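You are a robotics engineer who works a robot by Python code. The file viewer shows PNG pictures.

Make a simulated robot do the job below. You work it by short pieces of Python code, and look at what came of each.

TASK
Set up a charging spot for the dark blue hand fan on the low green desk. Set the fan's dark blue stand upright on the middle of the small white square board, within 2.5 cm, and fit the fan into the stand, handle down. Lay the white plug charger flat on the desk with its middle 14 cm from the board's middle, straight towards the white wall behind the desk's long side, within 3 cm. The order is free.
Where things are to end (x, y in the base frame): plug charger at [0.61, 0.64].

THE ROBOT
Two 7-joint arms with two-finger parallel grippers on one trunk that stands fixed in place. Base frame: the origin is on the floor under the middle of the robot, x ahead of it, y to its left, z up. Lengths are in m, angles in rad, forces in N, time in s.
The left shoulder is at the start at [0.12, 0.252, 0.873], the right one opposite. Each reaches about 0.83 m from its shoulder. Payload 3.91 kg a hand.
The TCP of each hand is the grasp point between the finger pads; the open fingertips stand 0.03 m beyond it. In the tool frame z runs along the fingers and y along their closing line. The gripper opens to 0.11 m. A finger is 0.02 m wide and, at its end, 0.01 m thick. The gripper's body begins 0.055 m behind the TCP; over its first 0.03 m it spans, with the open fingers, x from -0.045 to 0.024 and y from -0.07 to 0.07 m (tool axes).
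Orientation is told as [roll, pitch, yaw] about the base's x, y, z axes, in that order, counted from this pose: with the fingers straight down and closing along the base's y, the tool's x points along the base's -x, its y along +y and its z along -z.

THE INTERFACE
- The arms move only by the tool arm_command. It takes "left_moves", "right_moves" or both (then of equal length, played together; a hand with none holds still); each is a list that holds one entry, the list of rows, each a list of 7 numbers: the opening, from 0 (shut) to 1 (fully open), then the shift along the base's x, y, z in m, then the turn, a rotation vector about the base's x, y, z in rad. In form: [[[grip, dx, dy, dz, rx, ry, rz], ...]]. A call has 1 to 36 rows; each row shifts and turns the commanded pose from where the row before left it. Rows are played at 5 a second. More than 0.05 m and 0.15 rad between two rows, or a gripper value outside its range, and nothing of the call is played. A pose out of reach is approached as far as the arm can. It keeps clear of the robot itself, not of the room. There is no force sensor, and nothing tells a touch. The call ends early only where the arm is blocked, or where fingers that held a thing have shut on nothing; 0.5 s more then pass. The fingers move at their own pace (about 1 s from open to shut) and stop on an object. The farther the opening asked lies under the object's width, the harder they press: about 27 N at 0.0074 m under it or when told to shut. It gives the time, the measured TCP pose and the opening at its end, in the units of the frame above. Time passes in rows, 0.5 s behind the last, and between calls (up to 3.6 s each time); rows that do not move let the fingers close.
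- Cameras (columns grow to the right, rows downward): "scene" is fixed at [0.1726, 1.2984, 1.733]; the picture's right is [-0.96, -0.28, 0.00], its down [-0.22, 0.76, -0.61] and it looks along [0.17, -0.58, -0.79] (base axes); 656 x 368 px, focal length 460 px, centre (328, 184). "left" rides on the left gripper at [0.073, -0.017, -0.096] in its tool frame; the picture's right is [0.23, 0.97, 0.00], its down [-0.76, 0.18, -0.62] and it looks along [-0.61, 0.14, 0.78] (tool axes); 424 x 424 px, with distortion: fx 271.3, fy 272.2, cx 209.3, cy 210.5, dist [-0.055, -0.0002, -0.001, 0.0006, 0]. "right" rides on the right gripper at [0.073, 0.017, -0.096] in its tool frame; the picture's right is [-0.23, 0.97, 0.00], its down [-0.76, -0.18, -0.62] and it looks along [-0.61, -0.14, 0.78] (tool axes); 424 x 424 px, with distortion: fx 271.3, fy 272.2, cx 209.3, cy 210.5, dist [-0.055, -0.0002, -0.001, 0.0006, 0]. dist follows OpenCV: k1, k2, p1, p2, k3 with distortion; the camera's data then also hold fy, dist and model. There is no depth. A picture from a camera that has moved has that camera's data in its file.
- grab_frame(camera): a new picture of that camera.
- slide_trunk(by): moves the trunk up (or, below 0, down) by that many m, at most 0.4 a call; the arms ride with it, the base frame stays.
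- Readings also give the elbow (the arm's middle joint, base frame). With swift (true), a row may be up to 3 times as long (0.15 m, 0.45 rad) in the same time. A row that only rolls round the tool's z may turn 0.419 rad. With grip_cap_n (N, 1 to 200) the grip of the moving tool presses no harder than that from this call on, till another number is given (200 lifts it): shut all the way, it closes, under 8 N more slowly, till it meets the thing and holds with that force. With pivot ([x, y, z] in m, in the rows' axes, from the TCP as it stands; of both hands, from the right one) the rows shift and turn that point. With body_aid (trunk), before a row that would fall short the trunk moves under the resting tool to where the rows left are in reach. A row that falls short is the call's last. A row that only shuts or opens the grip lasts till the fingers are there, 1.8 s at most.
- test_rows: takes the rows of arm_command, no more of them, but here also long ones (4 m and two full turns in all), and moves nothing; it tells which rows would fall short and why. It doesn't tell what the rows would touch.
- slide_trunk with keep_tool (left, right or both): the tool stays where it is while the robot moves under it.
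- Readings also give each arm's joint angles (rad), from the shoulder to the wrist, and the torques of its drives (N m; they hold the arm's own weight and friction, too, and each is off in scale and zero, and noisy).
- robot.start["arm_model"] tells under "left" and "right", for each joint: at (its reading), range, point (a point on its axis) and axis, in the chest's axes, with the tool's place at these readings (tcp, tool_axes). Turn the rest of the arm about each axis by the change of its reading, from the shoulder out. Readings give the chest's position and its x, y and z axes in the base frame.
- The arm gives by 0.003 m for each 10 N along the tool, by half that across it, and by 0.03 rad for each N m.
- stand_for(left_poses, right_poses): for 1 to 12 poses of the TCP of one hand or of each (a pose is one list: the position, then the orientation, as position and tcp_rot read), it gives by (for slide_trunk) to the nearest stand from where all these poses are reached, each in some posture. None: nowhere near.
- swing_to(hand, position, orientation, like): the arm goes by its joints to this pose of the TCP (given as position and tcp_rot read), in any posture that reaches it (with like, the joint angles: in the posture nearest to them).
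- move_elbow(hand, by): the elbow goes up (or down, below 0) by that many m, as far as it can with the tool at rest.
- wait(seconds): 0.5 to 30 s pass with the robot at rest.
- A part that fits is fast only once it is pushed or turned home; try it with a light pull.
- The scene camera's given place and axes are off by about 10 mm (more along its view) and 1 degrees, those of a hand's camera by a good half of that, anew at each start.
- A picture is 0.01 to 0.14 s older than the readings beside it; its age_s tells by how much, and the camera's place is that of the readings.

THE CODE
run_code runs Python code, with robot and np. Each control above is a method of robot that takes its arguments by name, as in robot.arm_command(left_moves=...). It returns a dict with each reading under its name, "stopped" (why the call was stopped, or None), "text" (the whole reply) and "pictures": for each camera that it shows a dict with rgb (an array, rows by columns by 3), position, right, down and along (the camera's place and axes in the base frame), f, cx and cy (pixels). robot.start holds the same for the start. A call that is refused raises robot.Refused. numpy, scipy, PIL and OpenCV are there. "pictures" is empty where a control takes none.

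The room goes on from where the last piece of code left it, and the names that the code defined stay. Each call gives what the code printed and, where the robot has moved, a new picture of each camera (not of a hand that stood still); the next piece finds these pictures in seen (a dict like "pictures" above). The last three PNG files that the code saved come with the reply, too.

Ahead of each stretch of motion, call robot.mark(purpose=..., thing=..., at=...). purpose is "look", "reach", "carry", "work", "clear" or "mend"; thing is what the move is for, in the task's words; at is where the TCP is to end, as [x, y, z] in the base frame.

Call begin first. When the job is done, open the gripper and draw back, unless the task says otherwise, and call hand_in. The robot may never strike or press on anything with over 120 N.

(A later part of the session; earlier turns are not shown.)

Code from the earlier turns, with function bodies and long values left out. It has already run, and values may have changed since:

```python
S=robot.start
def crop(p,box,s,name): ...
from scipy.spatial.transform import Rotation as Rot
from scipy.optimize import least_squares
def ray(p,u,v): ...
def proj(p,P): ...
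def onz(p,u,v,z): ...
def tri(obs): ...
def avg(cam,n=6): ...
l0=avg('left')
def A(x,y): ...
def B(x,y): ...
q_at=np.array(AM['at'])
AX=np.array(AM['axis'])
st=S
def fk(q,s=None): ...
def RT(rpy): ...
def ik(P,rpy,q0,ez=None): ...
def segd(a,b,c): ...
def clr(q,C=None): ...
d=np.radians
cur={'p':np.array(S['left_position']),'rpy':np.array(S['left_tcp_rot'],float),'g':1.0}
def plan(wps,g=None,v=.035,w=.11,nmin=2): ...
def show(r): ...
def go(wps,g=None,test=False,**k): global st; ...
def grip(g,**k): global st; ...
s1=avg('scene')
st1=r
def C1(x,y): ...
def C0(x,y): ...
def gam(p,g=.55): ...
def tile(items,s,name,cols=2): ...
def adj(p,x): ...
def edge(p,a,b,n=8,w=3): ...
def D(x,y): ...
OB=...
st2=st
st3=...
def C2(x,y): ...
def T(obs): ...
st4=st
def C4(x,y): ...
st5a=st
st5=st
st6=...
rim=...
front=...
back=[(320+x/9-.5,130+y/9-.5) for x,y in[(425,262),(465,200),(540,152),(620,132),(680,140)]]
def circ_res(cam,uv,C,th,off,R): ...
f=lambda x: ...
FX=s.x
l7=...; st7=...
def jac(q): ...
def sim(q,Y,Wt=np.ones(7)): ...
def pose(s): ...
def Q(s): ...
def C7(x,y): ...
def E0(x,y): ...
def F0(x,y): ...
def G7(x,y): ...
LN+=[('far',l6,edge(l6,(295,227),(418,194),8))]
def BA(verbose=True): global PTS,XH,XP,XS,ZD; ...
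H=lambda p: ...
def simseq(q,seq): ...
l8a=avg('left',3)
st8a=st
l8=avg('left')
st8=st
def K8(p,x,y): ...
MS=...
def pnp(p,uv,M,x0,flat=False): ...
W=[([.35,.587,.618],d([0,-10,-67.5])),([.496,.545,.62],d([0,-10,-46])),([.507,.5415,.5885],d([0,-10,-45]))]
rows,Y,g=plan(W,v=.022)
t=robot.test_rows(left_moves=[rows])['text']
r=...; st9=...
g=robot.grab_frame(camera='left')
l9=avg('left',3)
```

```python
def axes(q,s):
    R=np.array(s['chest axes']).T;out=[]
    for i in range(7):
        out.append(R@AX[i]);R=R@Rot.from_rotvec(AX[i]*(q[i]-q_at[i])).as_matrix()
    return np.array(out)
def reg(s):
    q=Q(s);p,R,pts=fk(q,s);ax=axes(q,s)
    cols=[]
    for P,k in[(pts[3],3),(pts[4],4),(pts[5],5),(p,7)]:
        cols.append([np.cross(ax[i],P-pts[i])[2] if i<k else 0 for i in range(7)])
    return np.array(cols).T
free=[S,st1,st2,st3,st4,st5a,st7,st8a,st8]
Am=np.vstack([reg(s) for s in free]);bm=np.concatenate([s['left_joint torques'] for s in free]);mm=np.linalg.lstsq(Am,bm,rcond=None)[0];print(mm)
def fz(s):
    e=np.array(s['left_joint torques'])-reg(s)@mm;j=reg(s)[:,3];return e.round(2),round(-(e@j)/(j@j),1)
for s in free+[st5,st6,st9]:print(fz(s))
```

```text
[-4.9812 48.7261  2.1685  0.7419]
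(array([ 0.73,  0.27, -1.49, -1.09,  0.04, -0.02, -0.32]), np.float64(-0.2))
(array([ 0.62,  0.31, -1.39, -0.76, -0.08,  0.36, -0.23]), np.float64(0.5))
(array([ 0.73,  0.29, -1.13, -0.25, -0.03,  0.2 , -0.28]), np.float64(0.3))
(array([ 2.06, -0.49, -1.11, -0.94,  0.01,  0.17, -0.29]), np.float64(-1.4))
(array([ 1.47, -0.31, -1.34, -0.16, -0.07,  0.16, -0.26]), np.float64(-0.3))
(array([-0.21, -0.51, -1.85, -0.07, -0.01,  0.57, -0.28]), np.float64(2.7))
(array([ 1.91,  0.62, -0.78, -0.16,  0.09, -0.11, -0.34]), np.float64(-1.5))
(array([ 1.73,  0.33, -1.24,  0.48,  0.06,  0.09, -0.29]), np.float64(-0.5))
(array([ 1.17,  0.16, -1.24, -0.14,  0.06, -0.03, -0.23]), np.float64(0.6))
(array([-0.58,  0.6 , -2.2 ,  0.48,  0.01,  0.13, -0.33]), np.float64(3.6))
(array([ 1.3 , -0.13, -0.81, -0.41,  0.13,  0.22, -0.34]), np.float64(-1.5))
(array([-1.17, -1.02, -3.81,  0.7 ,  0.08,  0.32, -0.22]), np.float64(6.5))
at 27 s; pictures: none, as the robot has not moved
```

```python
robot.mark(purpose='clear',thing="fan's dark blue stand",at=[.50,.548,.655])
grip(.72)
r=go([([.50,.548,.655],d([0,-10,-45]))],v=.025)
l10=avg('left');st10=st;s10=avg('scene')
crop(gam(l10,.5),(115,15,295,195),6,'a.png')
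for y1,y2 in[(32,45),(-148,-135)]:
  for L in(-10,-5,0):
    ps=[[.268,.441,.74,0,d(L),d(y1)],[.268,.441,.82,0,d(L),d(y1)],[.51,.539,.80,0,d(L),d(y2)],[.51,.539,.745,0,d(L),d(y2)]]
    print(y1,L,robot.stand_for(left_poses=[[float(v) for v in p] for p in ps])['text'][:100])
```

```text
{'stopped': None, 'time': 28.0, 'left_position': [0.5079, 0.5383, 0.5932], 'left_tcp_rot': [0.002, -0.177, -0.79], 'left_gripper_width': 0.0792, 'left_joint angles': [-0.213, 1.772, 0.553, 1.597, 1.808, -1.018, -0.705], 'left_joint torques': [7.41, 7.64, 2.74, -1.56, -0.23, 0.04, -0.17], 'left_elbow': [0.2046, 0.5738, 0.899], 'chest position': [0.1048, -0.0013, 0.8863]}
{'stopped': None, 'time': 29.2, 'left_position': [0.4996, 0.5476, 0.655], 'left_tcp_rot': [-0.004, -0.177, -0.787], 'left_gripper_width': 0.0801, 'left_joint angles': [-0.017, 1.674, 0.597, 1.641, 1.751, -1.264, -0.686], 'left_joint torques': [9.3, 12.45, 5.95, -1.01, 0.19, 0.16, -0.35], 'left_elbow': [0.1726, 0.5814, 0.8928], 'chest position': [0.1044, -0.0007, 0.8862]}
32 -10 by: 0.3
32 -5 by: -0.1
32 0 by: -0.1
-148 -10 by: 0.0
-148 -5 by: 0.0
-148 0 by: -0.1
at 29 s; pictures: scene, left, a.png
```

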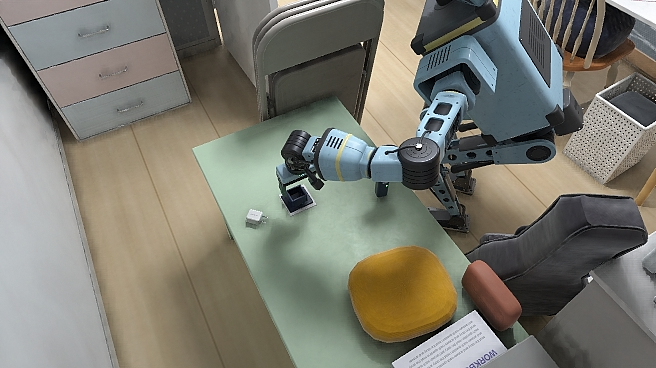

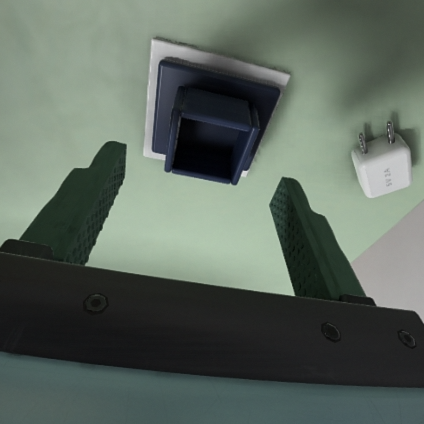

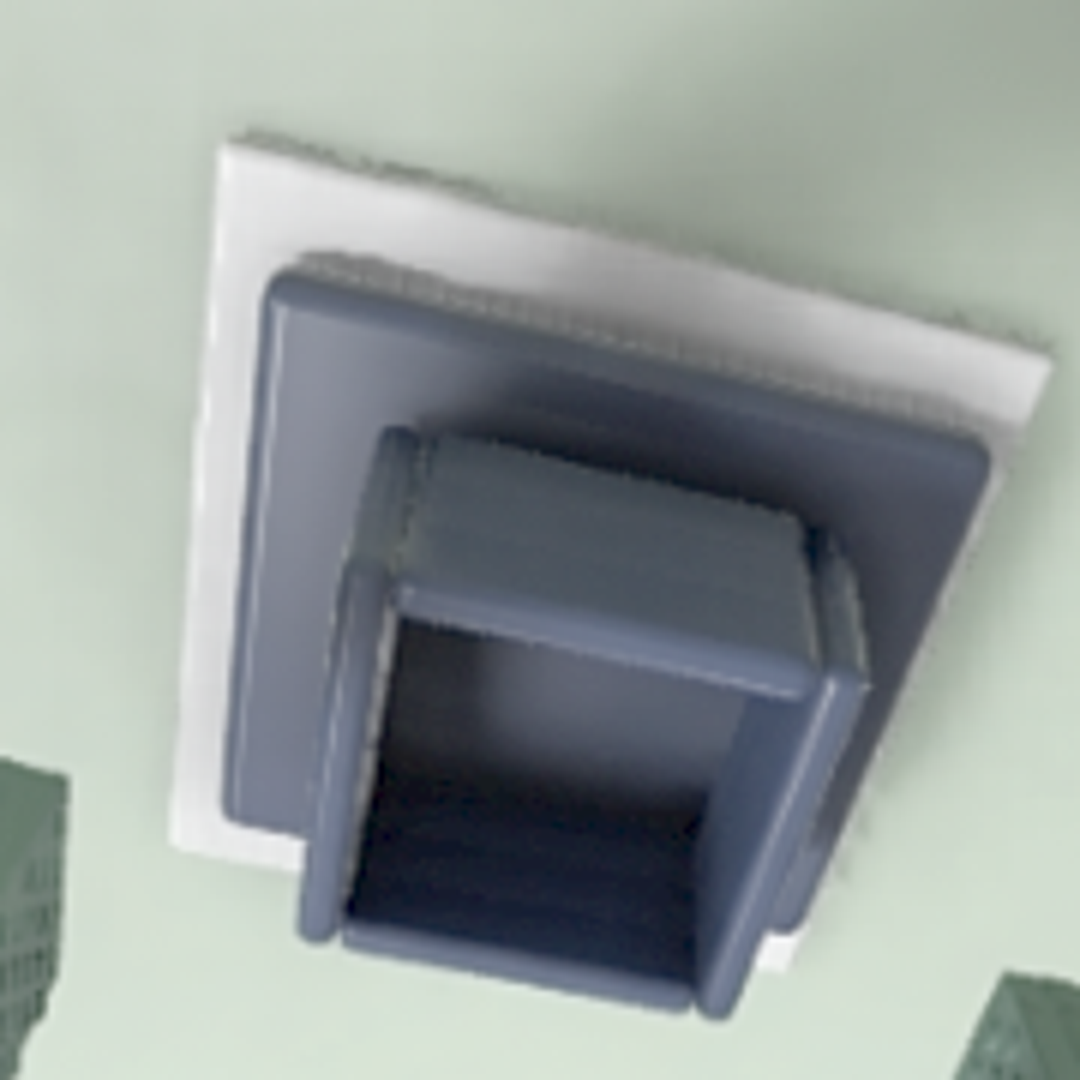

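```python
def K10(x,y):return (l10,115+x/6-.5,15+y/6-.5)
xs=pnp(l10,[K10(*a)[1:] for a in[(715,1002),(320,925),(368,590),(845,682),(287,306),(972,470)]],MS,[.51,.54,.55,0,0,d(45)],flat=True)
for k,a in(('b3',(220,142)),('b4',(1056,362)),('b2',(789,975)),('b1',(167,848))):OB[k]+=[K10(*a)]
OB['b3']+=[K8(l9,123,63)];OB['b4']+=[K8(l9,917,259)]
for k,a in zip(('s1','s2','s3','s4'),[(592,815),(236,757),(259,503),(718,590)]):OB[k]+=[K8(l8a,*a)]
print(np.mean([onz(H(l10),*K10(*a)[1:],.553) for a in[(220,142),(1056,362),(789,975),(167,848)]],0),onz(H(l10),386,178,.576))
FAN=np.array([.2675,.439,.714]);uf=np.array([np.cos(d(32)),np.sin(d(32)),0]);L=-9
W=[([.46,.535,.735],d([0,-10,-85])),(FAN+.10*uf+[0,0,.05],d([0,L,-148]))]
W2=[(FAN+[0,0,.025],d([0,L,-148]))]
W3=[(FAN+.015*uf+[0,0,.07],d([0,L,-148])),([.51,.538,.795],d([0,L,-135]))]
simseq(Q(st),[('pre',W),('grasp',W2),('carry',W3),('ins',[([.51,.538,.748],d([0,L,-135]))])])
go(W+W2+W3,test=True,v=.045,w=.14);
```

```text
[0.5103 0.5403 0.5538] [ 0.      0.     45.8535] 1.22
[0.5095 0.538  0.553 ] [0.6088 0.6389 0.576 ]
pre [ 0.26  1.34  0.91  2.09  1.74 -2.12 -2.14] elbow [0.11  0.58  0.816] clr [0.143 0.144 0.057] lim -0.11 5
grasp [ 0.22  1.07  1.05  2.46  1.82 -2.26 -1.94] elbow [0.064 0.555 0.746] clr [ 0.141  0.109 -0.03 ] lim -0.25 5
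carry [ 0.    1.91  0.8   1.41  1.94 -1.73 -2.25] elbow [0.224 0.558 0.956] clr [ 0.142  0.109 -0.03 ] lim -0.27 5
ins [-0.06  1.88  0.77  1.46  1.91 -1.63 -2.25] elbow [0.222 0.562 0.941] clr [0.162 0.202 0.209] lim 0.27 5
33 every row is in reach
at 29 s; pictures: scene
```

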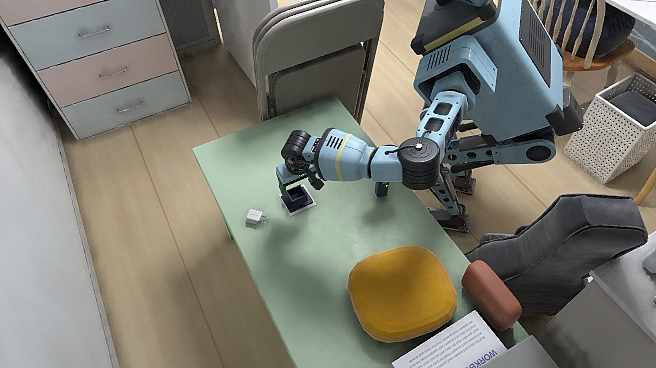

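```python
go(W,g=.78,test=True)
robot.mark(purpose='reach',thing='dark blue hand fan',at=(FAN+[0,0,.025]).tolist())
r=go(W,g=.78)
l11=avg('left');st11=st;s11=avg('scene')
crop(gam(l11,.5),(90,60,330,300),4,'a.png')
```

```text
21 every row is in reach
{'stopped': None, 'time': 33.9, 'left_position': [0.3521, 0.492, 0.7636], 'left_tcp_rot': [-0.003, -0.152, -2.584], 'left_gripper_width': 0.0857, 'left_joint angles': [-0.155, 1.379, 1.244, 2.103, 1.775, -2.012, -2.159], 'left_joint torques': [5.84, 9.78, 4.64, -0.97, 0.06, 0.04, -0.32], 'left_elbow': [0.0987, 0.5825, 0.8432], 'chest position': [0.1042, -0.0007, 0.8867]}
at 34 s; pictures: scene, left, a.png
```

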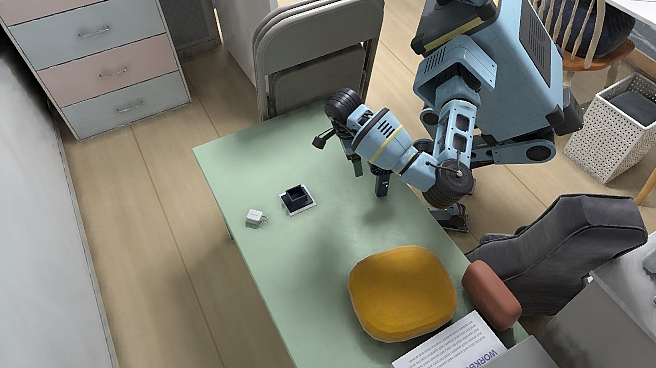

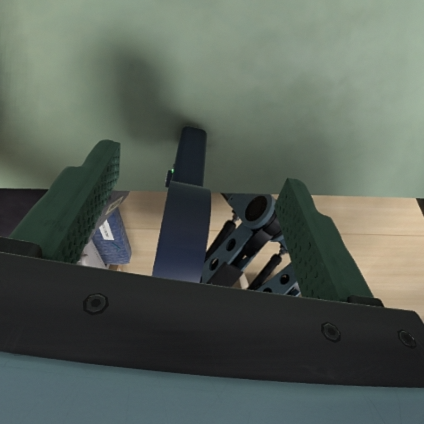

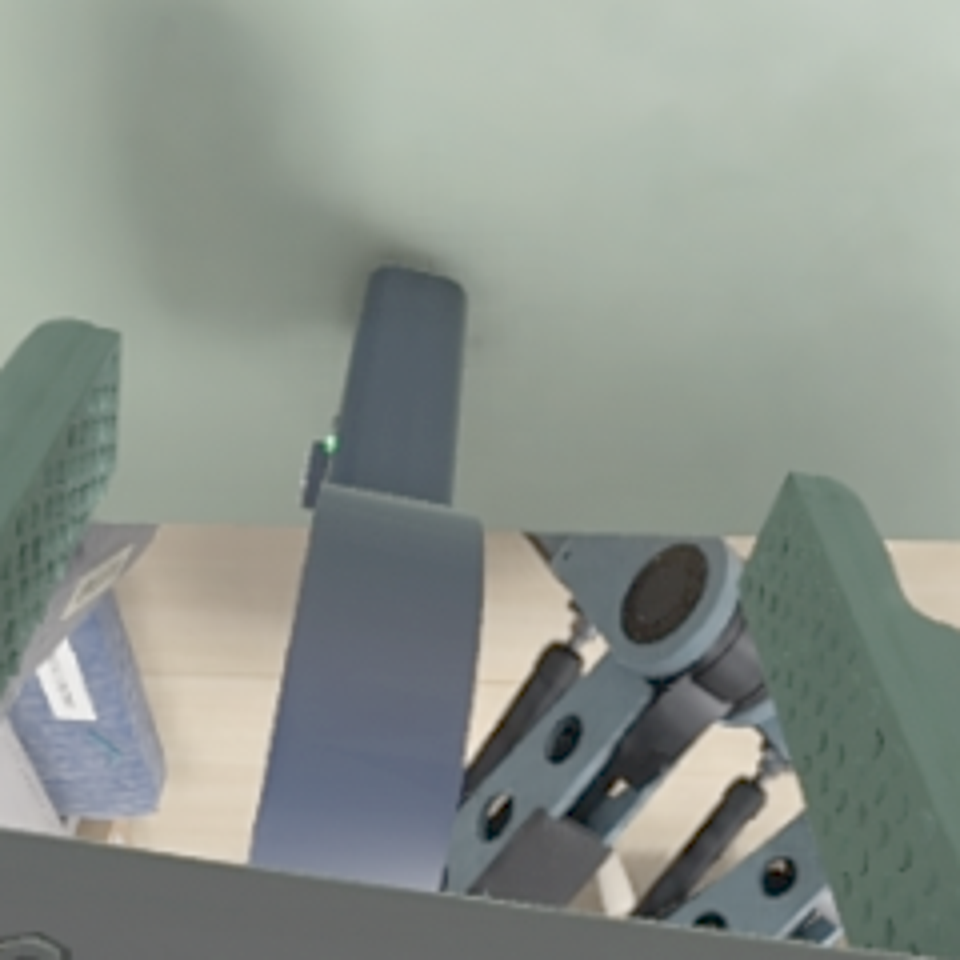

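```python
def K11(x,y):return (90+x/4-.5,60+y/4-.5)
LN+=[('near',l11,edge(l11,(118,190),(160,191),5)),('near',l11,edge(l11,(320,194),(418,197),6)),('near',l11,edge(l11,(4,188),(40,188),4))]
OB['led']+=[(l11,*K11(330,443))]
BA(False)
h=H(l11);h0=H(l0);hs=H(s1)
fr=edge(l11,K11(320,505),K11(256,845),8);bk=np.r_[edge(l11,K11(483,540),K11(470,740),6)]
bot=edge(l11,K11(345,488),K11(465,512),4)
hl=edge(l11,K11(365,290),K11(345,400),4);hr=edge(l11,K11(466,305),K11(453,490),5)
hl7=edge(l7,(48,168),(27,200),5)
def line_res(cam,uv,a,t):
    nn=np.cross(a-cam['position'],t);nn/=np.linalg.norm(nn);return [ray(cam,*k)[1]@nn*cam['f'] for k in uv]
def f(x):
    C,th,ht,R=x[:3],x[3],x[4],x[5];nn=np.array([-np.sin(th),np.cos(th),0])
    r=circ_res(h0,rim,C,th,-ht,R)+circ_res(hs,front,C,th,ht,R)+circ_res(hs,back,C,th,-ht,R)+circ_res(h,fr,C,th,ht,R)+circ_res(h,bk,C,th,-ht,R)
    for k in bot:
        o,dd=ray(h,*k);m=np.cross(dd,nn);r.append((abs((C-o)@m)/np.linalg.norm(m)-R)*271/.22)
    return r
s=least_squares(f,FX,loss='soft_l1',x_scale=.01);FX=s.x;print(FX,np.degrees(FX[3]),np.abs(s.fun).max())
uf=np.array([np.cos(FX[3]),np.sin(FX[3]),0]);nf=np.array([-uf[1],uf[0],0]);FAN=FX[:3]
def onplane(cam,k,P,nn):
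    o,dd=ray(cam,*k);return o+dd*((P-o)@nn)/(dd@nn)
for e in(hl,hr):print([round((onplane(h,k,FAN+.011*uf,uf)-FAN)@nf,4) for k in e])
print([round((onplane(H(l7),k,FAN+.011*nf,nf)-FAN)@uf,4) for k in hl7],(onz(h,*K11(420,270),.551)-FAN)@uf)
```

```text
cost 34.43602921360071 380 max 3.6407125744659834 
XH [ 0.0033  0.0067 -0.0004  0.0022 -0.0007  0.0003] [0.0023 0.0023 0.0014 0.0004 0.001  0.0011] 
XS [-0.0098 -0.0127  0.0006  0.0051  0.0027  0.0049] 
desk [ 0.5498  0.7864  0.4064  0.9622 -0.3488] 0.001530822738087577 finger [0.0098 0.0295 0.001 ]
[0.2665 0.4405 0.7118 0.5728 0.0163 0.0499] 32.81779729176357 2.02784611950694
[np.float64(0.0158), np.float64(0.0161), np.float64(0.0165), np.float64(0.0164)]
[np.float64(-0.0147), np.float64(-0.0147), np.float64(-0.0146), np.float64(-0.0145), np.float64(-0.0145)]
[np.float64(-0.0186), np.float64(-0.0187), np.float64(-0.0188), np.float64(-0.0189), np.float64(-0.0161)] 0.014723849375872235
at 34 s; pictures: none, as the robot has not moved
```

```python
Pg=FAN+[0,0,.025]+.0004*nf-.0005*uf;L=-8
W2=[(Pg,d([0,L,-147.4]))]
rows,Y,g=plan(W2,g=.6,v=.016);t=robot.test_rows(left_moves=[rows])['text'];print(len(rows),t)
if 'every row' in t:
    robot.mark(purpose='reach',thing='dark blue hand fan',at=Pg.tolist())
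    r=go(W2,g=.6,v=.016)
    e=np.array(st['left_position'])-Pg;print(e@uf,e@nf,e[2])
    robot.grab_frame(camera='left');l12=avg('left');st12=st
    crop(gam(l12,.5),(80,0,340,300),4,'a.png')
```

```text
9 every row is in reach
{'stopped': None, 'time': 36.2, 'left_position': [0.2651, 0.4405, 0.7346], 'left_tcp_rot': [0.0, -0.136, -2.576], 'left_gripper_width': 0.0677, 'left_joint angles': [-0.532, 1.138, 1.567, 2.473, 1.829, -1.895, -2.053], 'left_joint torques': [2.06, 3.71, 3.76, -1.31, 0.15, -0.22, -0.34], 'left_elbow': [0.0154, 0.5665, 0.8408], 'chest position': [0.1043, -0.0006, 0.8866]}
-0.0006443328605132721 0.00036113532662766676 -0.00217962421225959
at 36 s; pictures: scene, left, a.png
```

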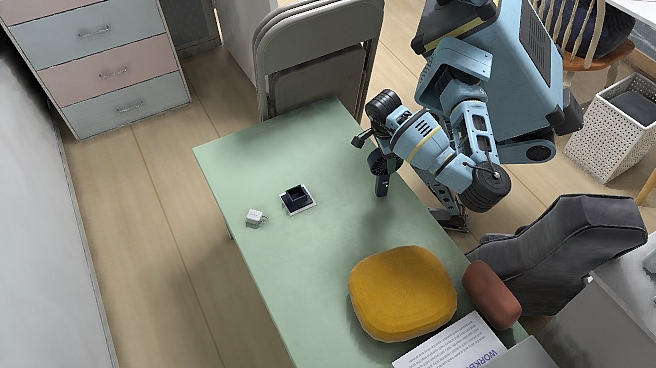

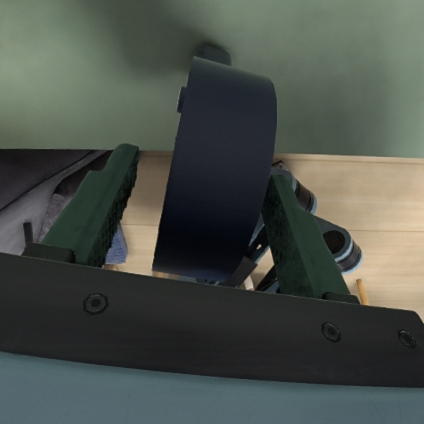

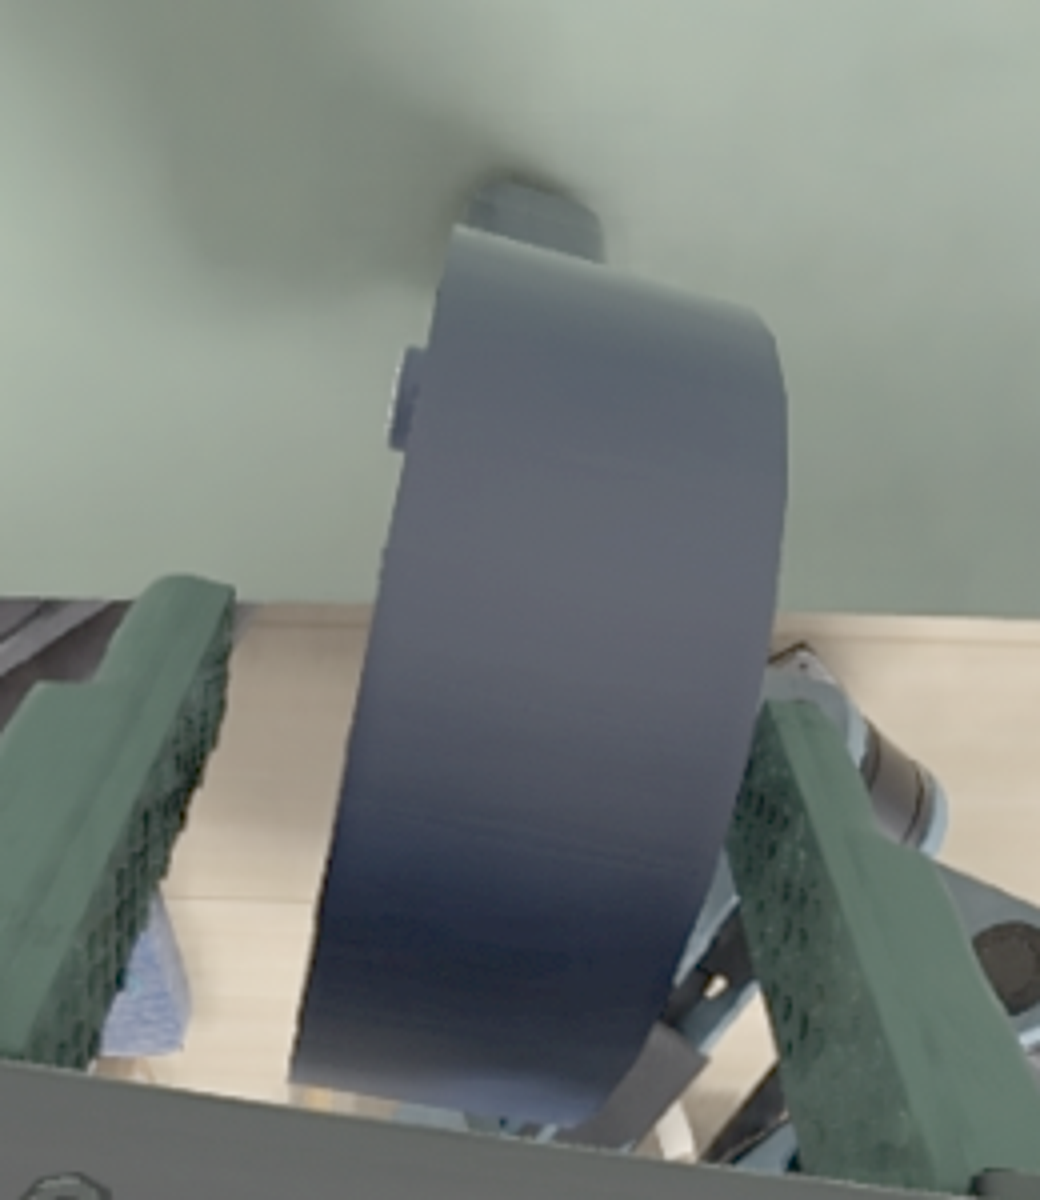

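```python
def K12(x,y):return (80+x/4-.5,y/4-.5)
def headfit(p,s_,w=3):
    h=H(p)
    fr=np.r_[edge(p,K12(449,250),K12(432,325),3,w),edge(p,K12(375,630),K12(297,1050),7,w)]
    bk=np.r_[edge(p,K12(787,410),K12(787,490),2,w),edge(p,K12(785,520),K12(777,590),2,w),edge(p,K12(718,868),K12(686,955),2,2)]
    bot=np.r_[edge(p,K12(630,270),K12(735,301),3,w),edge(p,K12(310,1084),K12(420,1099),3,2)]
    def f(x):
        C,th,ht,R=x[:3],x[3],x[4],.05;nn=np.array([-np.sin(th),np.cos(th),0])
        r=circ_res(h,fr,C,th,ht,R)+circ_res(h,bk,C,th,-ht,R)
        for k in bot:
            o,dd=ray(h,*k);m=np.cross(dd,nn);r.append((abs((C-o)@m)/np.linalg.norm(m)-R)*271/.13)
        return r
    s=least_squares(f,np.r_[np.array(s_['left_position'])-[0,0,.023],s_['left_tcp_rot'][2]+np.pi,.0163],loss='soft_l1',x_scale=.01)
    t=RT(s_['left_tcp_rot']).T@(s.x[:3]-s_['left_position']);print(s.x,np.degrees(s.x[3]),np.abs(s.fun).max(),'tool',t);return t
t=headfit(l12,st12)
if abs(t[1])<.0025:
    grip(0)
    l13=avg('left');st13=st
    crop(gam(l13,.5),(80,0,340,300),4,'a.png')
    tile([(gam(l12,.5),(175,25,255,105)),(gam(l13,.5),(175,25,255,105))],8,'b.png')
```

```text
[0.2668 0.4425 0.7119 0.552  0.0162] 31.628734820123142 0.5330156657940379 tool [ 0.0056 -0.0008  0.0221]
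{'stopped': None, 'time': 37.1, 'left_position': [0.265, 0.4405, 0.7347], 'left_tcp_rot': [0.0, -0.136, -2.576], 'left_gripper_width': 0.0318, 'left_joint angles': [-0.532, 1.138, 1.566, 2.473, 1.829, -1.897, -2.053], 'left_joint torques': [1.16, 3.89, 3.85, -1.19, 0.12, -0.11, -0.27], 'left_elbow': [0.0154, 0.5665, 0.8408], 'chest position': [0.1042, -0.0007, 0.8866]}
at 37 s; pictures: scene, left, a.png, b.png
```

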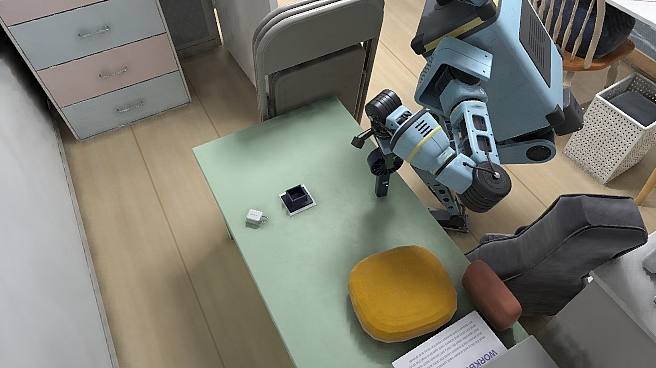

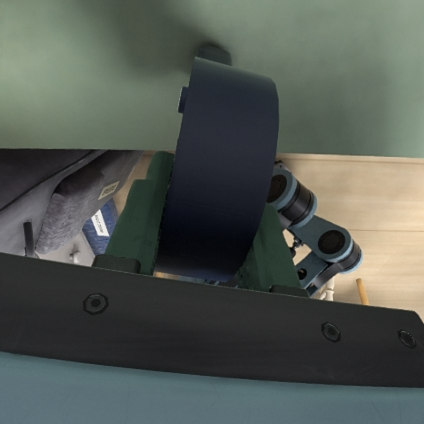

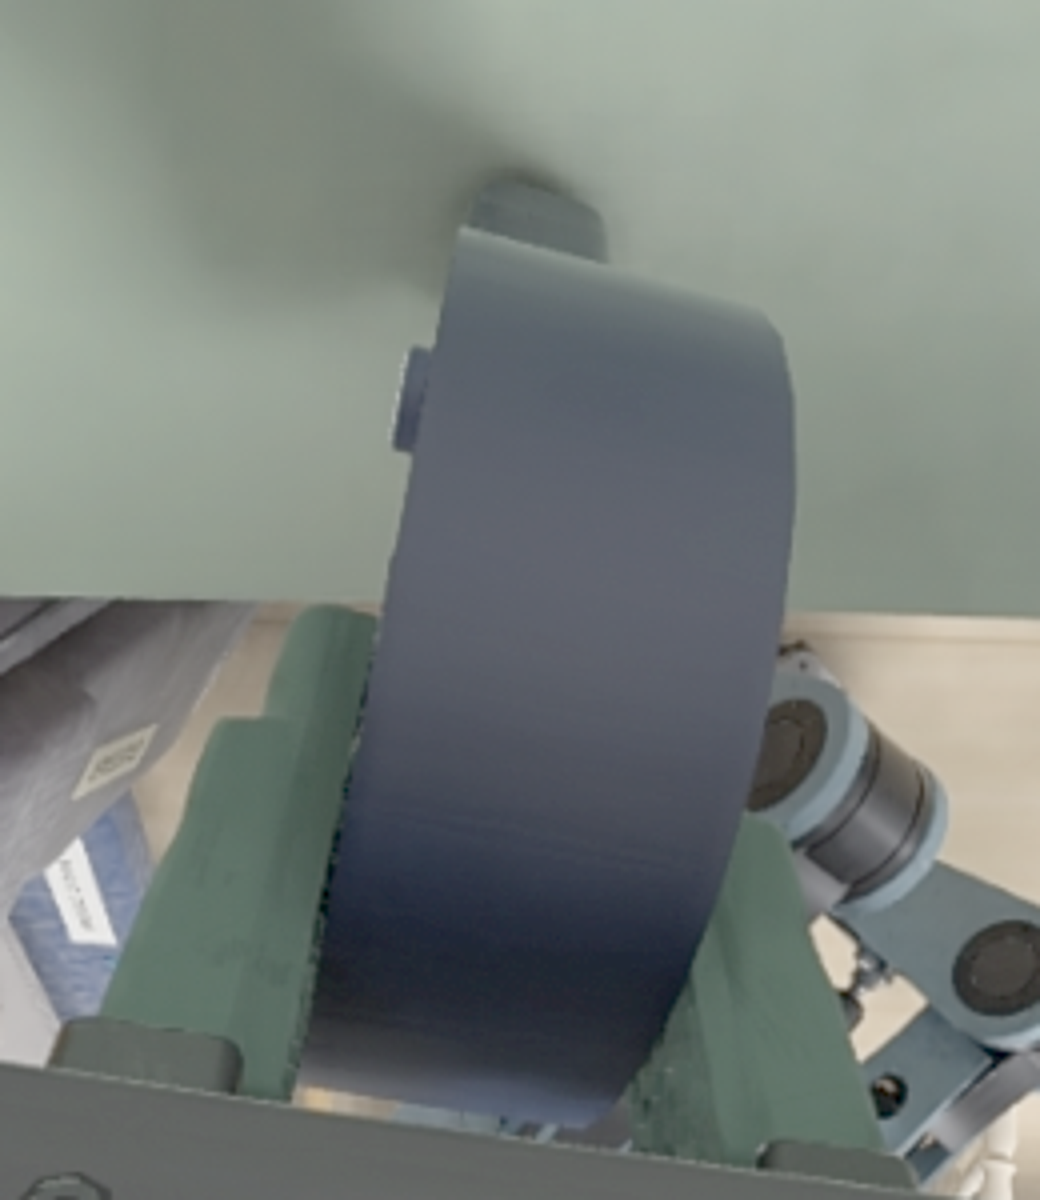

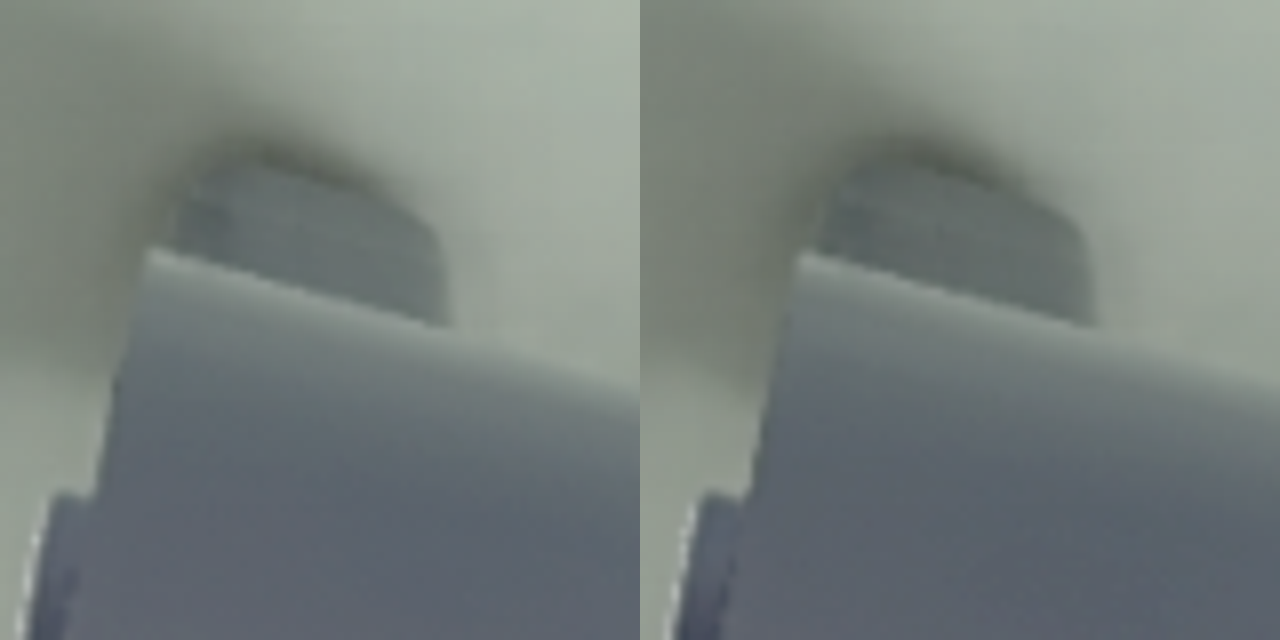

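```python
W3=[([.279,.448,.765],d([0,L,-147])),([.43,.508,.797],d([0,L,-138])),([.5086,.5381,.790],d([0,L,-134.5]))]
rows,Y,g=plan(W3,v=.02);t=robot.test_rows(left_moves=[rows])['text'];print(len(rows),t);simseq(Q(st),[('c',W3)])
if 'every row' in t:
    robot.mark(purpose='carry',thing='dark blue hand fan',at=[.5086,.5381,.745])
    r=go(W3,v=.02)
    robot.grab_frame(camera='left');l14=avg('left');st14=st;s14=avg('scene')
    crop(gam(l14,.5),(150,0,290,120),8,'a.png')
    crop(gam(s14,.6),(255,130,335,225),11,'b.png')
```

```text
18 every row is in reach
c [-0.58  1.83  1.58  1.44  1.72 -1.91 -2.18] elbow [0.229 0.566 0.901] clr [ 0.14   0.146 -0.032] lim 0.02 5
{'stopped': None, 'time': 41.2, 'left_position': [0.5074, 0.5373, 0.7901], 'left_tcp_rot': [-0.002, -0.141, -2.348], 'left_gripper_width': 0.0317, 'left_joint angles': [-0.599, 1.824, 1.604, 1.447, 1.714, -1.913, -2.182], 'left_joint torques': [12.39, 3.41, 5.89, -0.53, -0.03, -0.01, -0.28], 'left_elbow': [0.2262, 0.5672, 0.9002], 'chest position': [0.1044, -0.0006, 0.8858]}
at 41 s; pictures: scene, left, a.png, b.png
```

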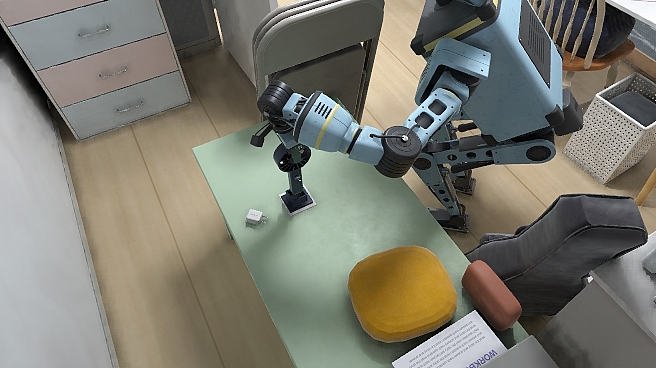

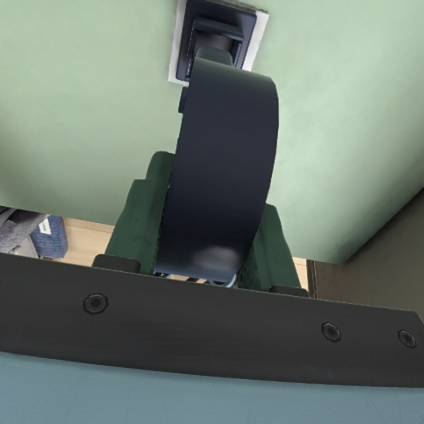

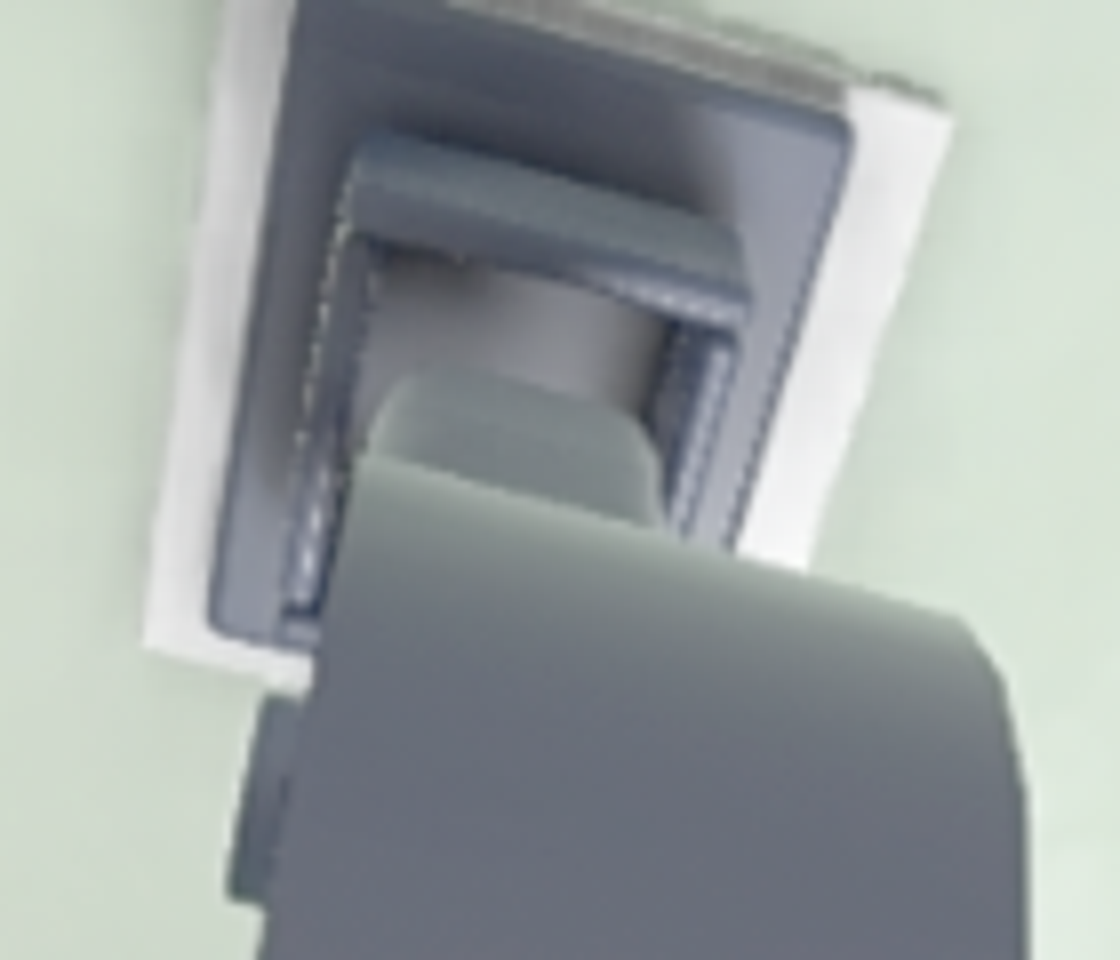

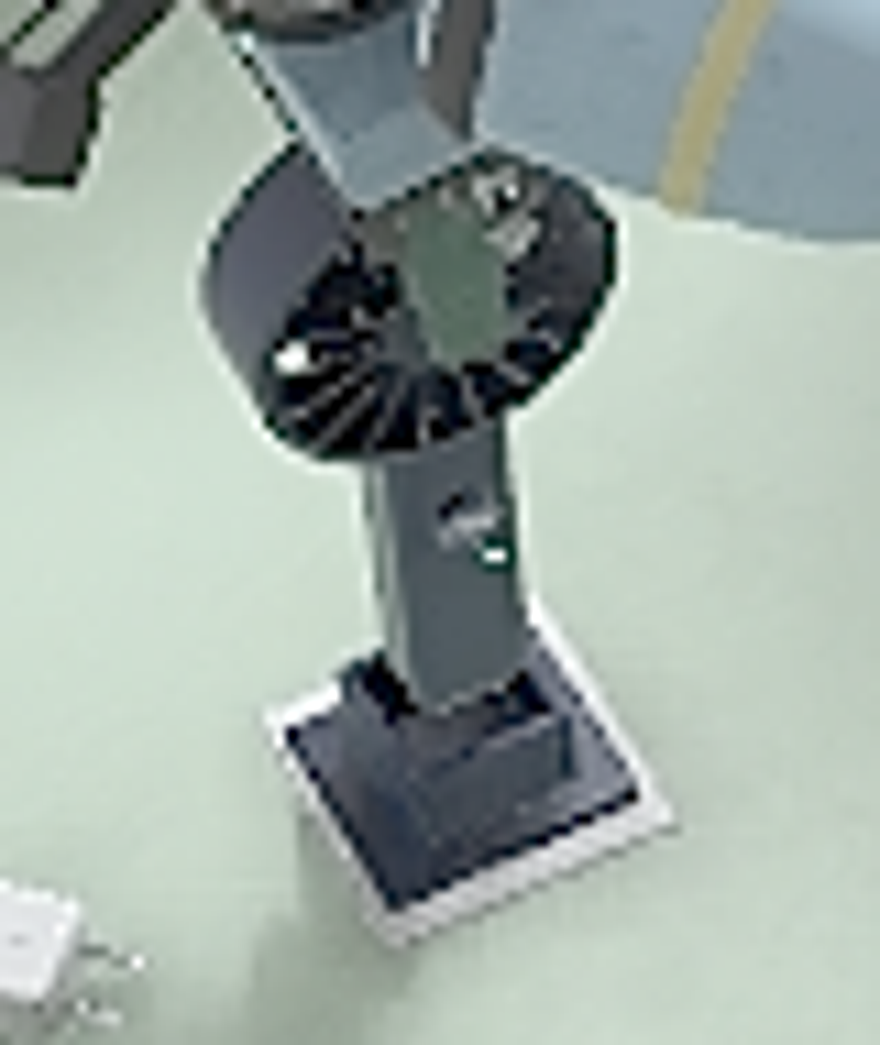

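```python
h=H(l14);u=np.array([np.cos(d(45.5)),np.sin(d(45.5)),0]);v=np.array([-u[1],u[0],0]);O=np.array([.51,.5395,0])
def UV(x,y,z):
    P=onz(h,150+x/8-.5,y/8-.5,z)-O;return np.array([P@u,P@v]).round(4)
print('wall centres',[UV(*a,.5915) for a in[(362,208),(725,305),(302,628)]])
print('inner',[UV(*a,.590) for a in[(378,243),(540,280),(692,322),(668,500),(322,595)]])
print('handle bottom',[UV(*a,.607) for a in[(440,364),(520,382),(600,405)]],'sides',[UV(*a,.615) for a in[(378,415),(655,470)]])
print('board',[UV(*a,.553) for a in[(957,112),(140,646)]])
```

```text
wall centres [array([0.0241, 0.0231]), array([ 0.0243, -0.0191]), array([-0.0229,  0.0216])]
inner [array([0.0208, 0.0207]), array([0.0214, 0.002 ]), array([ 0.0214, -0.0161]), array([ 0.0021, -0.0189]), array([-0.0189,  0.0199])]
handle bottom [array([0.0146, 0.0114]), array([0.0149, 0.0024]), array([ 0.0147, -0.0068])] sides [array([0.0102, 0.017 ]), array([ 0.0119, -0.0137])]
board [array([ 0.0436, -0.045 ]), array([-0.0454,  0.0448])]
at 41 s; pictures: none, as the robot has not moved
```

```python
Pc=cur['p']+.0022*u-.0005*v
robot.mark(purpose='carry',thing='dark blue hand fan',at=[float(Pc[0]),float(Pc[1]),.745])
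r=go([(np.r_[Pc[:2],.782],cur['rpy']),(np.r_[Pc[:2],.766],cur['rpy'])],v=.007)
robot.grab_frame(camera='left');l15=avg('left',3);print(fz(st))
crop(gam(l15,.5),(150,0,290,120),8,'a.png')
```

```text
{'stopped': None, 'time': 42.6, 'left_position': [0.5112, 0.5395, 0.7661], 'left_tcp_rot': [-0.002, -0.141, -2.348], 'left_gripper_width': 0.0317, 'left_joint angles': [-0.632, 1.813, 1.569, 1.456, 1.712, -1.848, -2.192], 'left_joint torques': [12.71, 3.99, 6.5, -0.78, 0.05, -0.18, -0.31], 'left_elbow': [0.229, 0.5689, 0.8941], 'chest position': [0.1046, 0.001, 0.8871]}
(array([ 2.01,  0.99, -0.23, -0.93,  0.03, -0.17, -0.31]), np.float64(-3.1))
at 43 s; pictures: scene, left, a.png
```

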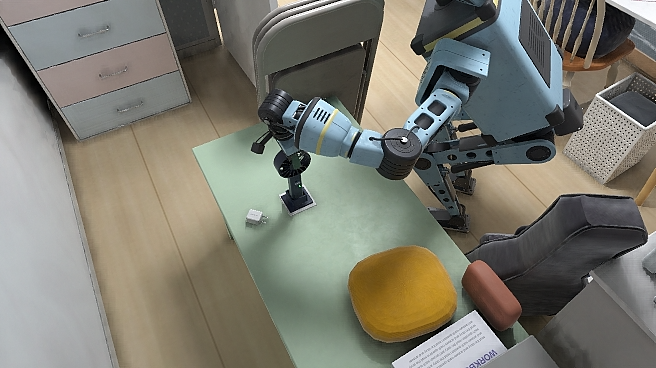

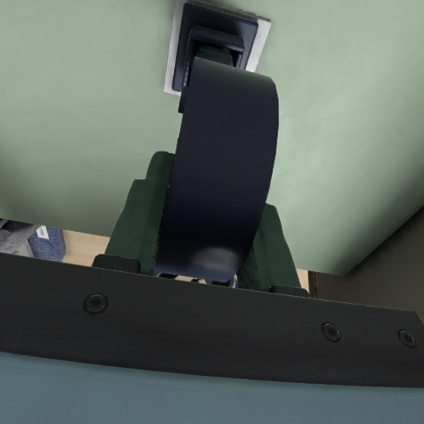

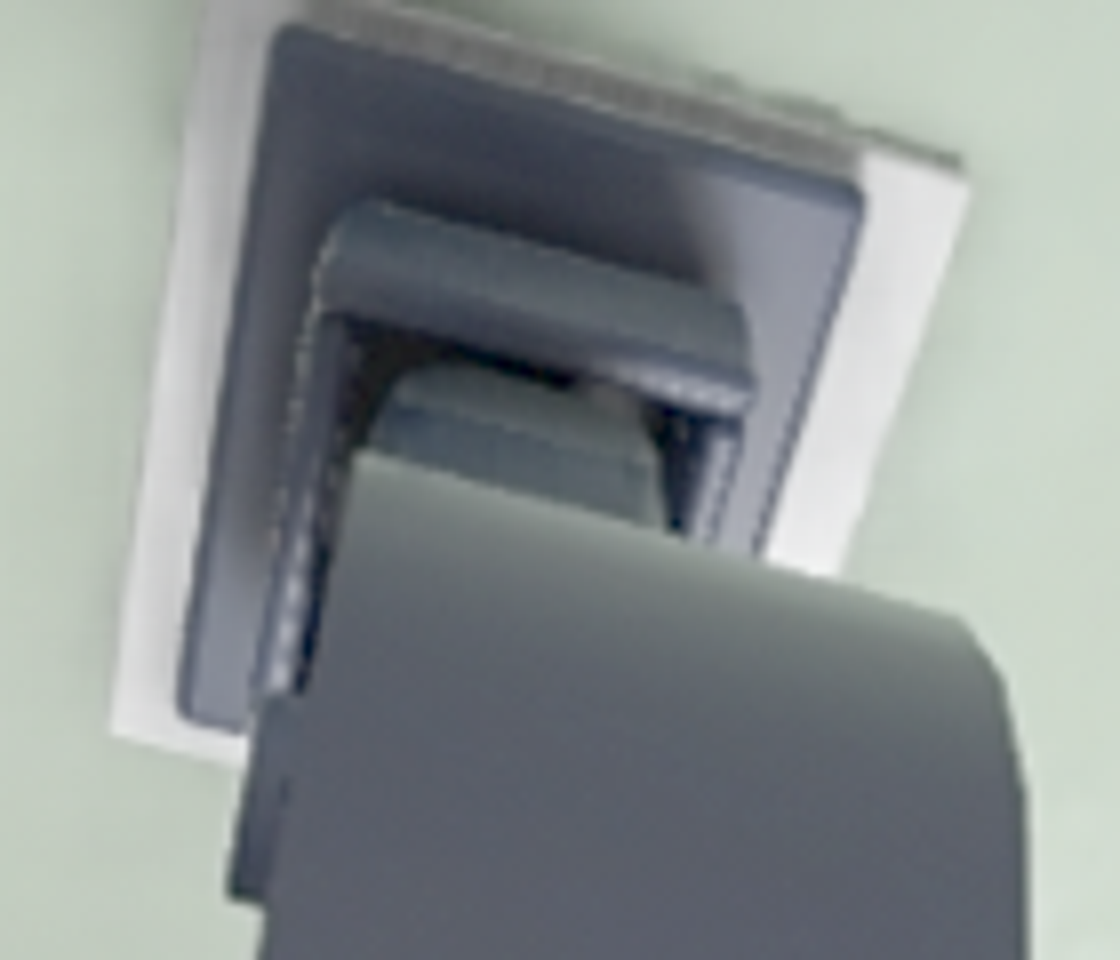

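```python
robot.mark(purpose='work',thing='dark blue hand fan',at=[float(Pc[0]),float(Pc[1]),.742])
r=go([(np.r_[Pc[:2],.742],cur['rpy'])],v=.006)
robot.grab_frame(camera='left');l16=avg('left',3);s16=avg('scene');print(fz(st))
crop(gam(l16,.5),(150,0,290,120),8,'a.png');crop(gam(s16,.6),(255,130,335,225),11,'b.png')
```

```text
{'stopped': None, 'time': 44.1, 'left_position': [0.5113, 0.5385, 0.7483], 'left_tcp_rot': [-0.005, -0.137, -2.35], 'left_gripper_width': 0.0317, 'left_joint angles': [-0.654, 1.805, 1.543, 1.471, 1.709, -1.798, -2.194], 'left_joint torques': [8.61, 2.73, 2.67, 0.06, -0.1, 0.59, -0.25], 'left_elbow': [0.225, 0.5679, 0.8919], 'chest position': [0.1038, -0.0005, 0.8867]}
(array([-2.05,  0.06, -4.15, -0.01, -0.12,  0.6 , -0.25]), np.float64(8.3))
at 44 s; pictures: scene, left, a.png, b.png
```

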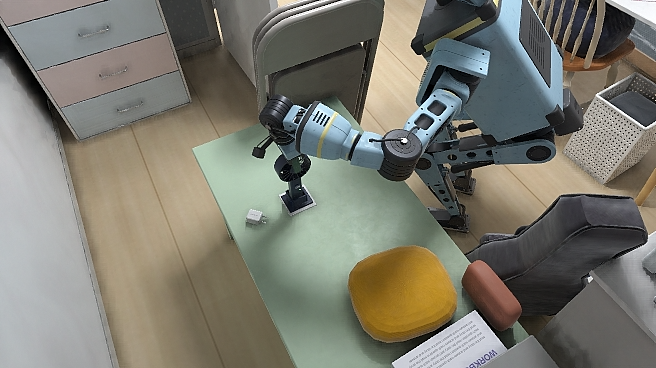

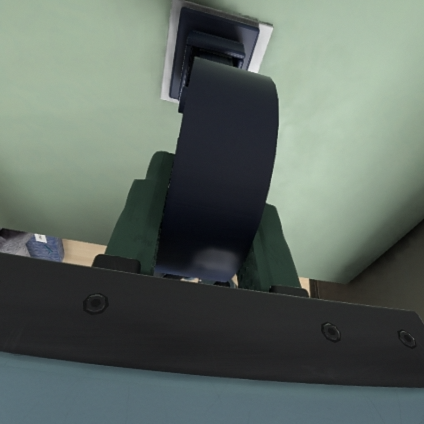

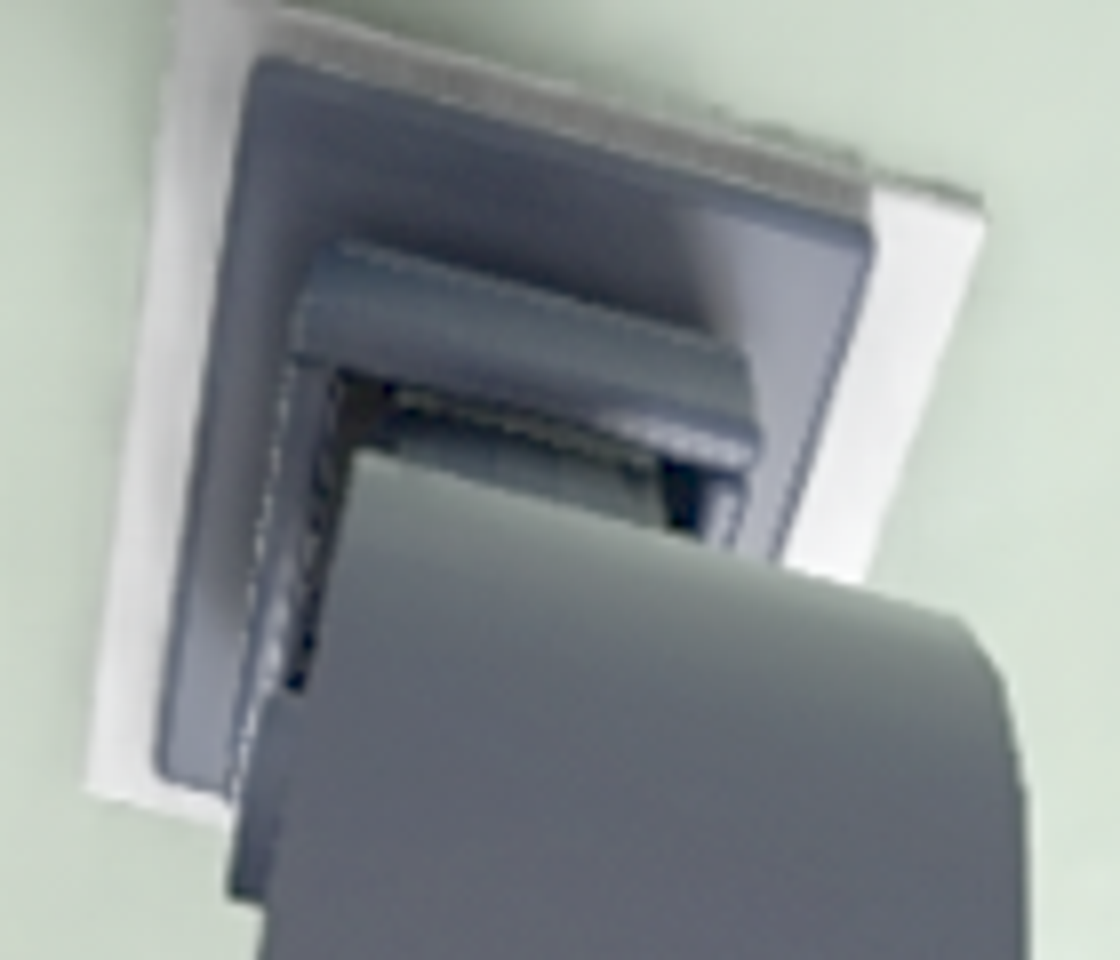

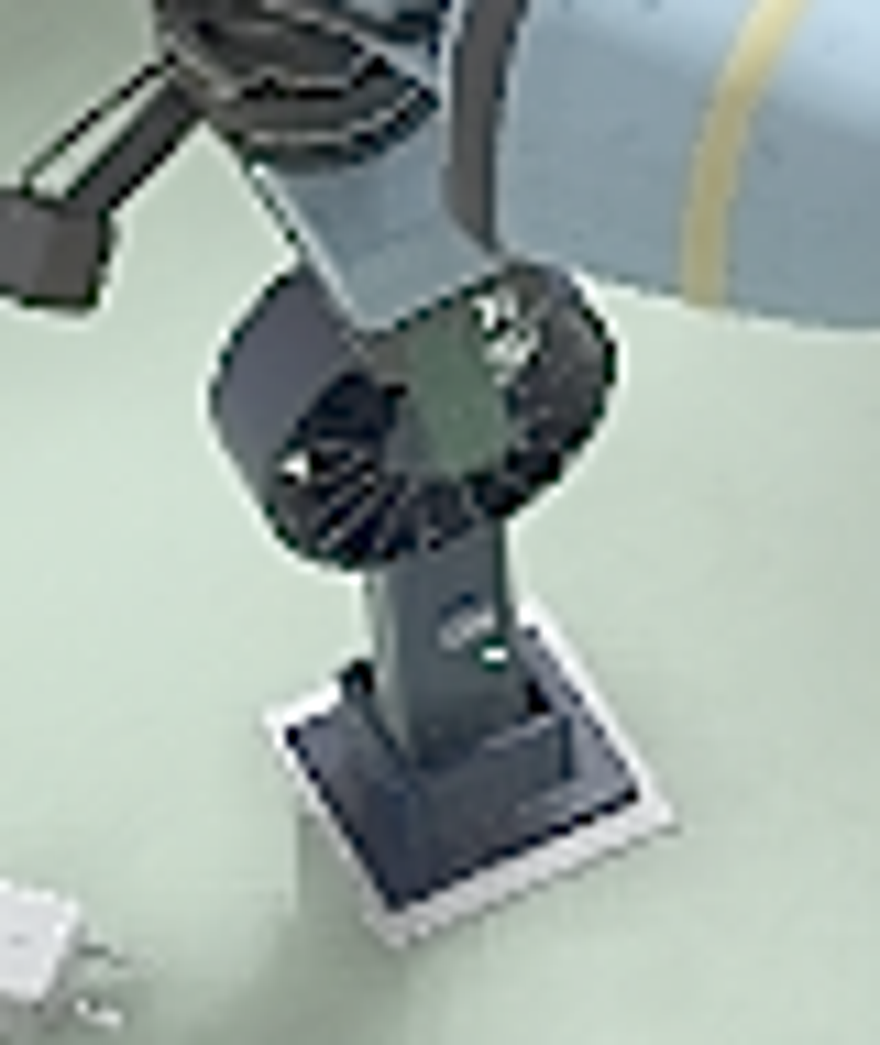

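```python
c7=np.mean([PTS['s%d'%i] for i in(1,2,3,4)],0);print('socket top',c7,'desk',ZD,[PTS['b%d'%i][2].round(4) for i in(1,2,3,4)])
v7=np.array([-np.sin(d(21.4)),np.cos(d(21.4)),0])
for p,K,fl,ou in[(l7,lambda *a:C7(*a)[1:],[(290,733),(450,762),(630,797)],[(400,315),(550,350),(700,385)]),(l8a,lambda *a:K8(0,*a)[1:],[(340,592),(540,632)],[(400,335),(520,362),(640,390)])]:
    print('floor',[onplane(H(p),K(*a),c7-.019*v7,v7)[2].round(4) for a in fl],'plate',[onplane(H(p),K(*a),c7+.024*v7,v7)[2].round(4) for a in ou])
cs=xs[:3];print('on board floor',[onplane(H(l10),K10(*a)[1:],cs-.019*v,v)[2].round(4) for a in[(400,770),(690,825)]],'plate',[onplane(H(l10),K10(*a)[1:],cs+.024*v,v)[2].round(4) for a in[(500,442),(760,503)]])
# board thickness from the low view
a=onz(H(l8),330+(800-560)/7-.5,235+(714-560)/7-.5,.5535);b=onplane(H(l8),(330+(800-560)/7-.5,235+(692-560)/7-.5),a,v);print('board thickness',a[2]-b[2])
crop(gam(l9,.35),(130,110,290,260),6,'a.png')
```

```text
socket top [0.3395 0.5831 0.5872] desk 0.5498223465743888 [np.float64(0.5543), np.float64(0.5542), np.float64(0.5528), np.float64(0.5528)]
floor [np.float64(0.5594), np.float64(0.5583), np.float64(0.5574)] plate [np.float64(0.5566), np.float64(0.5563), np.float64(0.5557)]
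floor [np.float64(0.5568), np.float64(0.5572)] plate [np.float64(0.5578), np.float64(0.5578), np.float64(0.558)]
on board floor [np.float64(0.5624), np.float64(0.5611)] plate [np.float64(0.5609), np.float64(0.5607)]
board thickness 0.0028029093848280784
at 44 s; pictures: a.png
```

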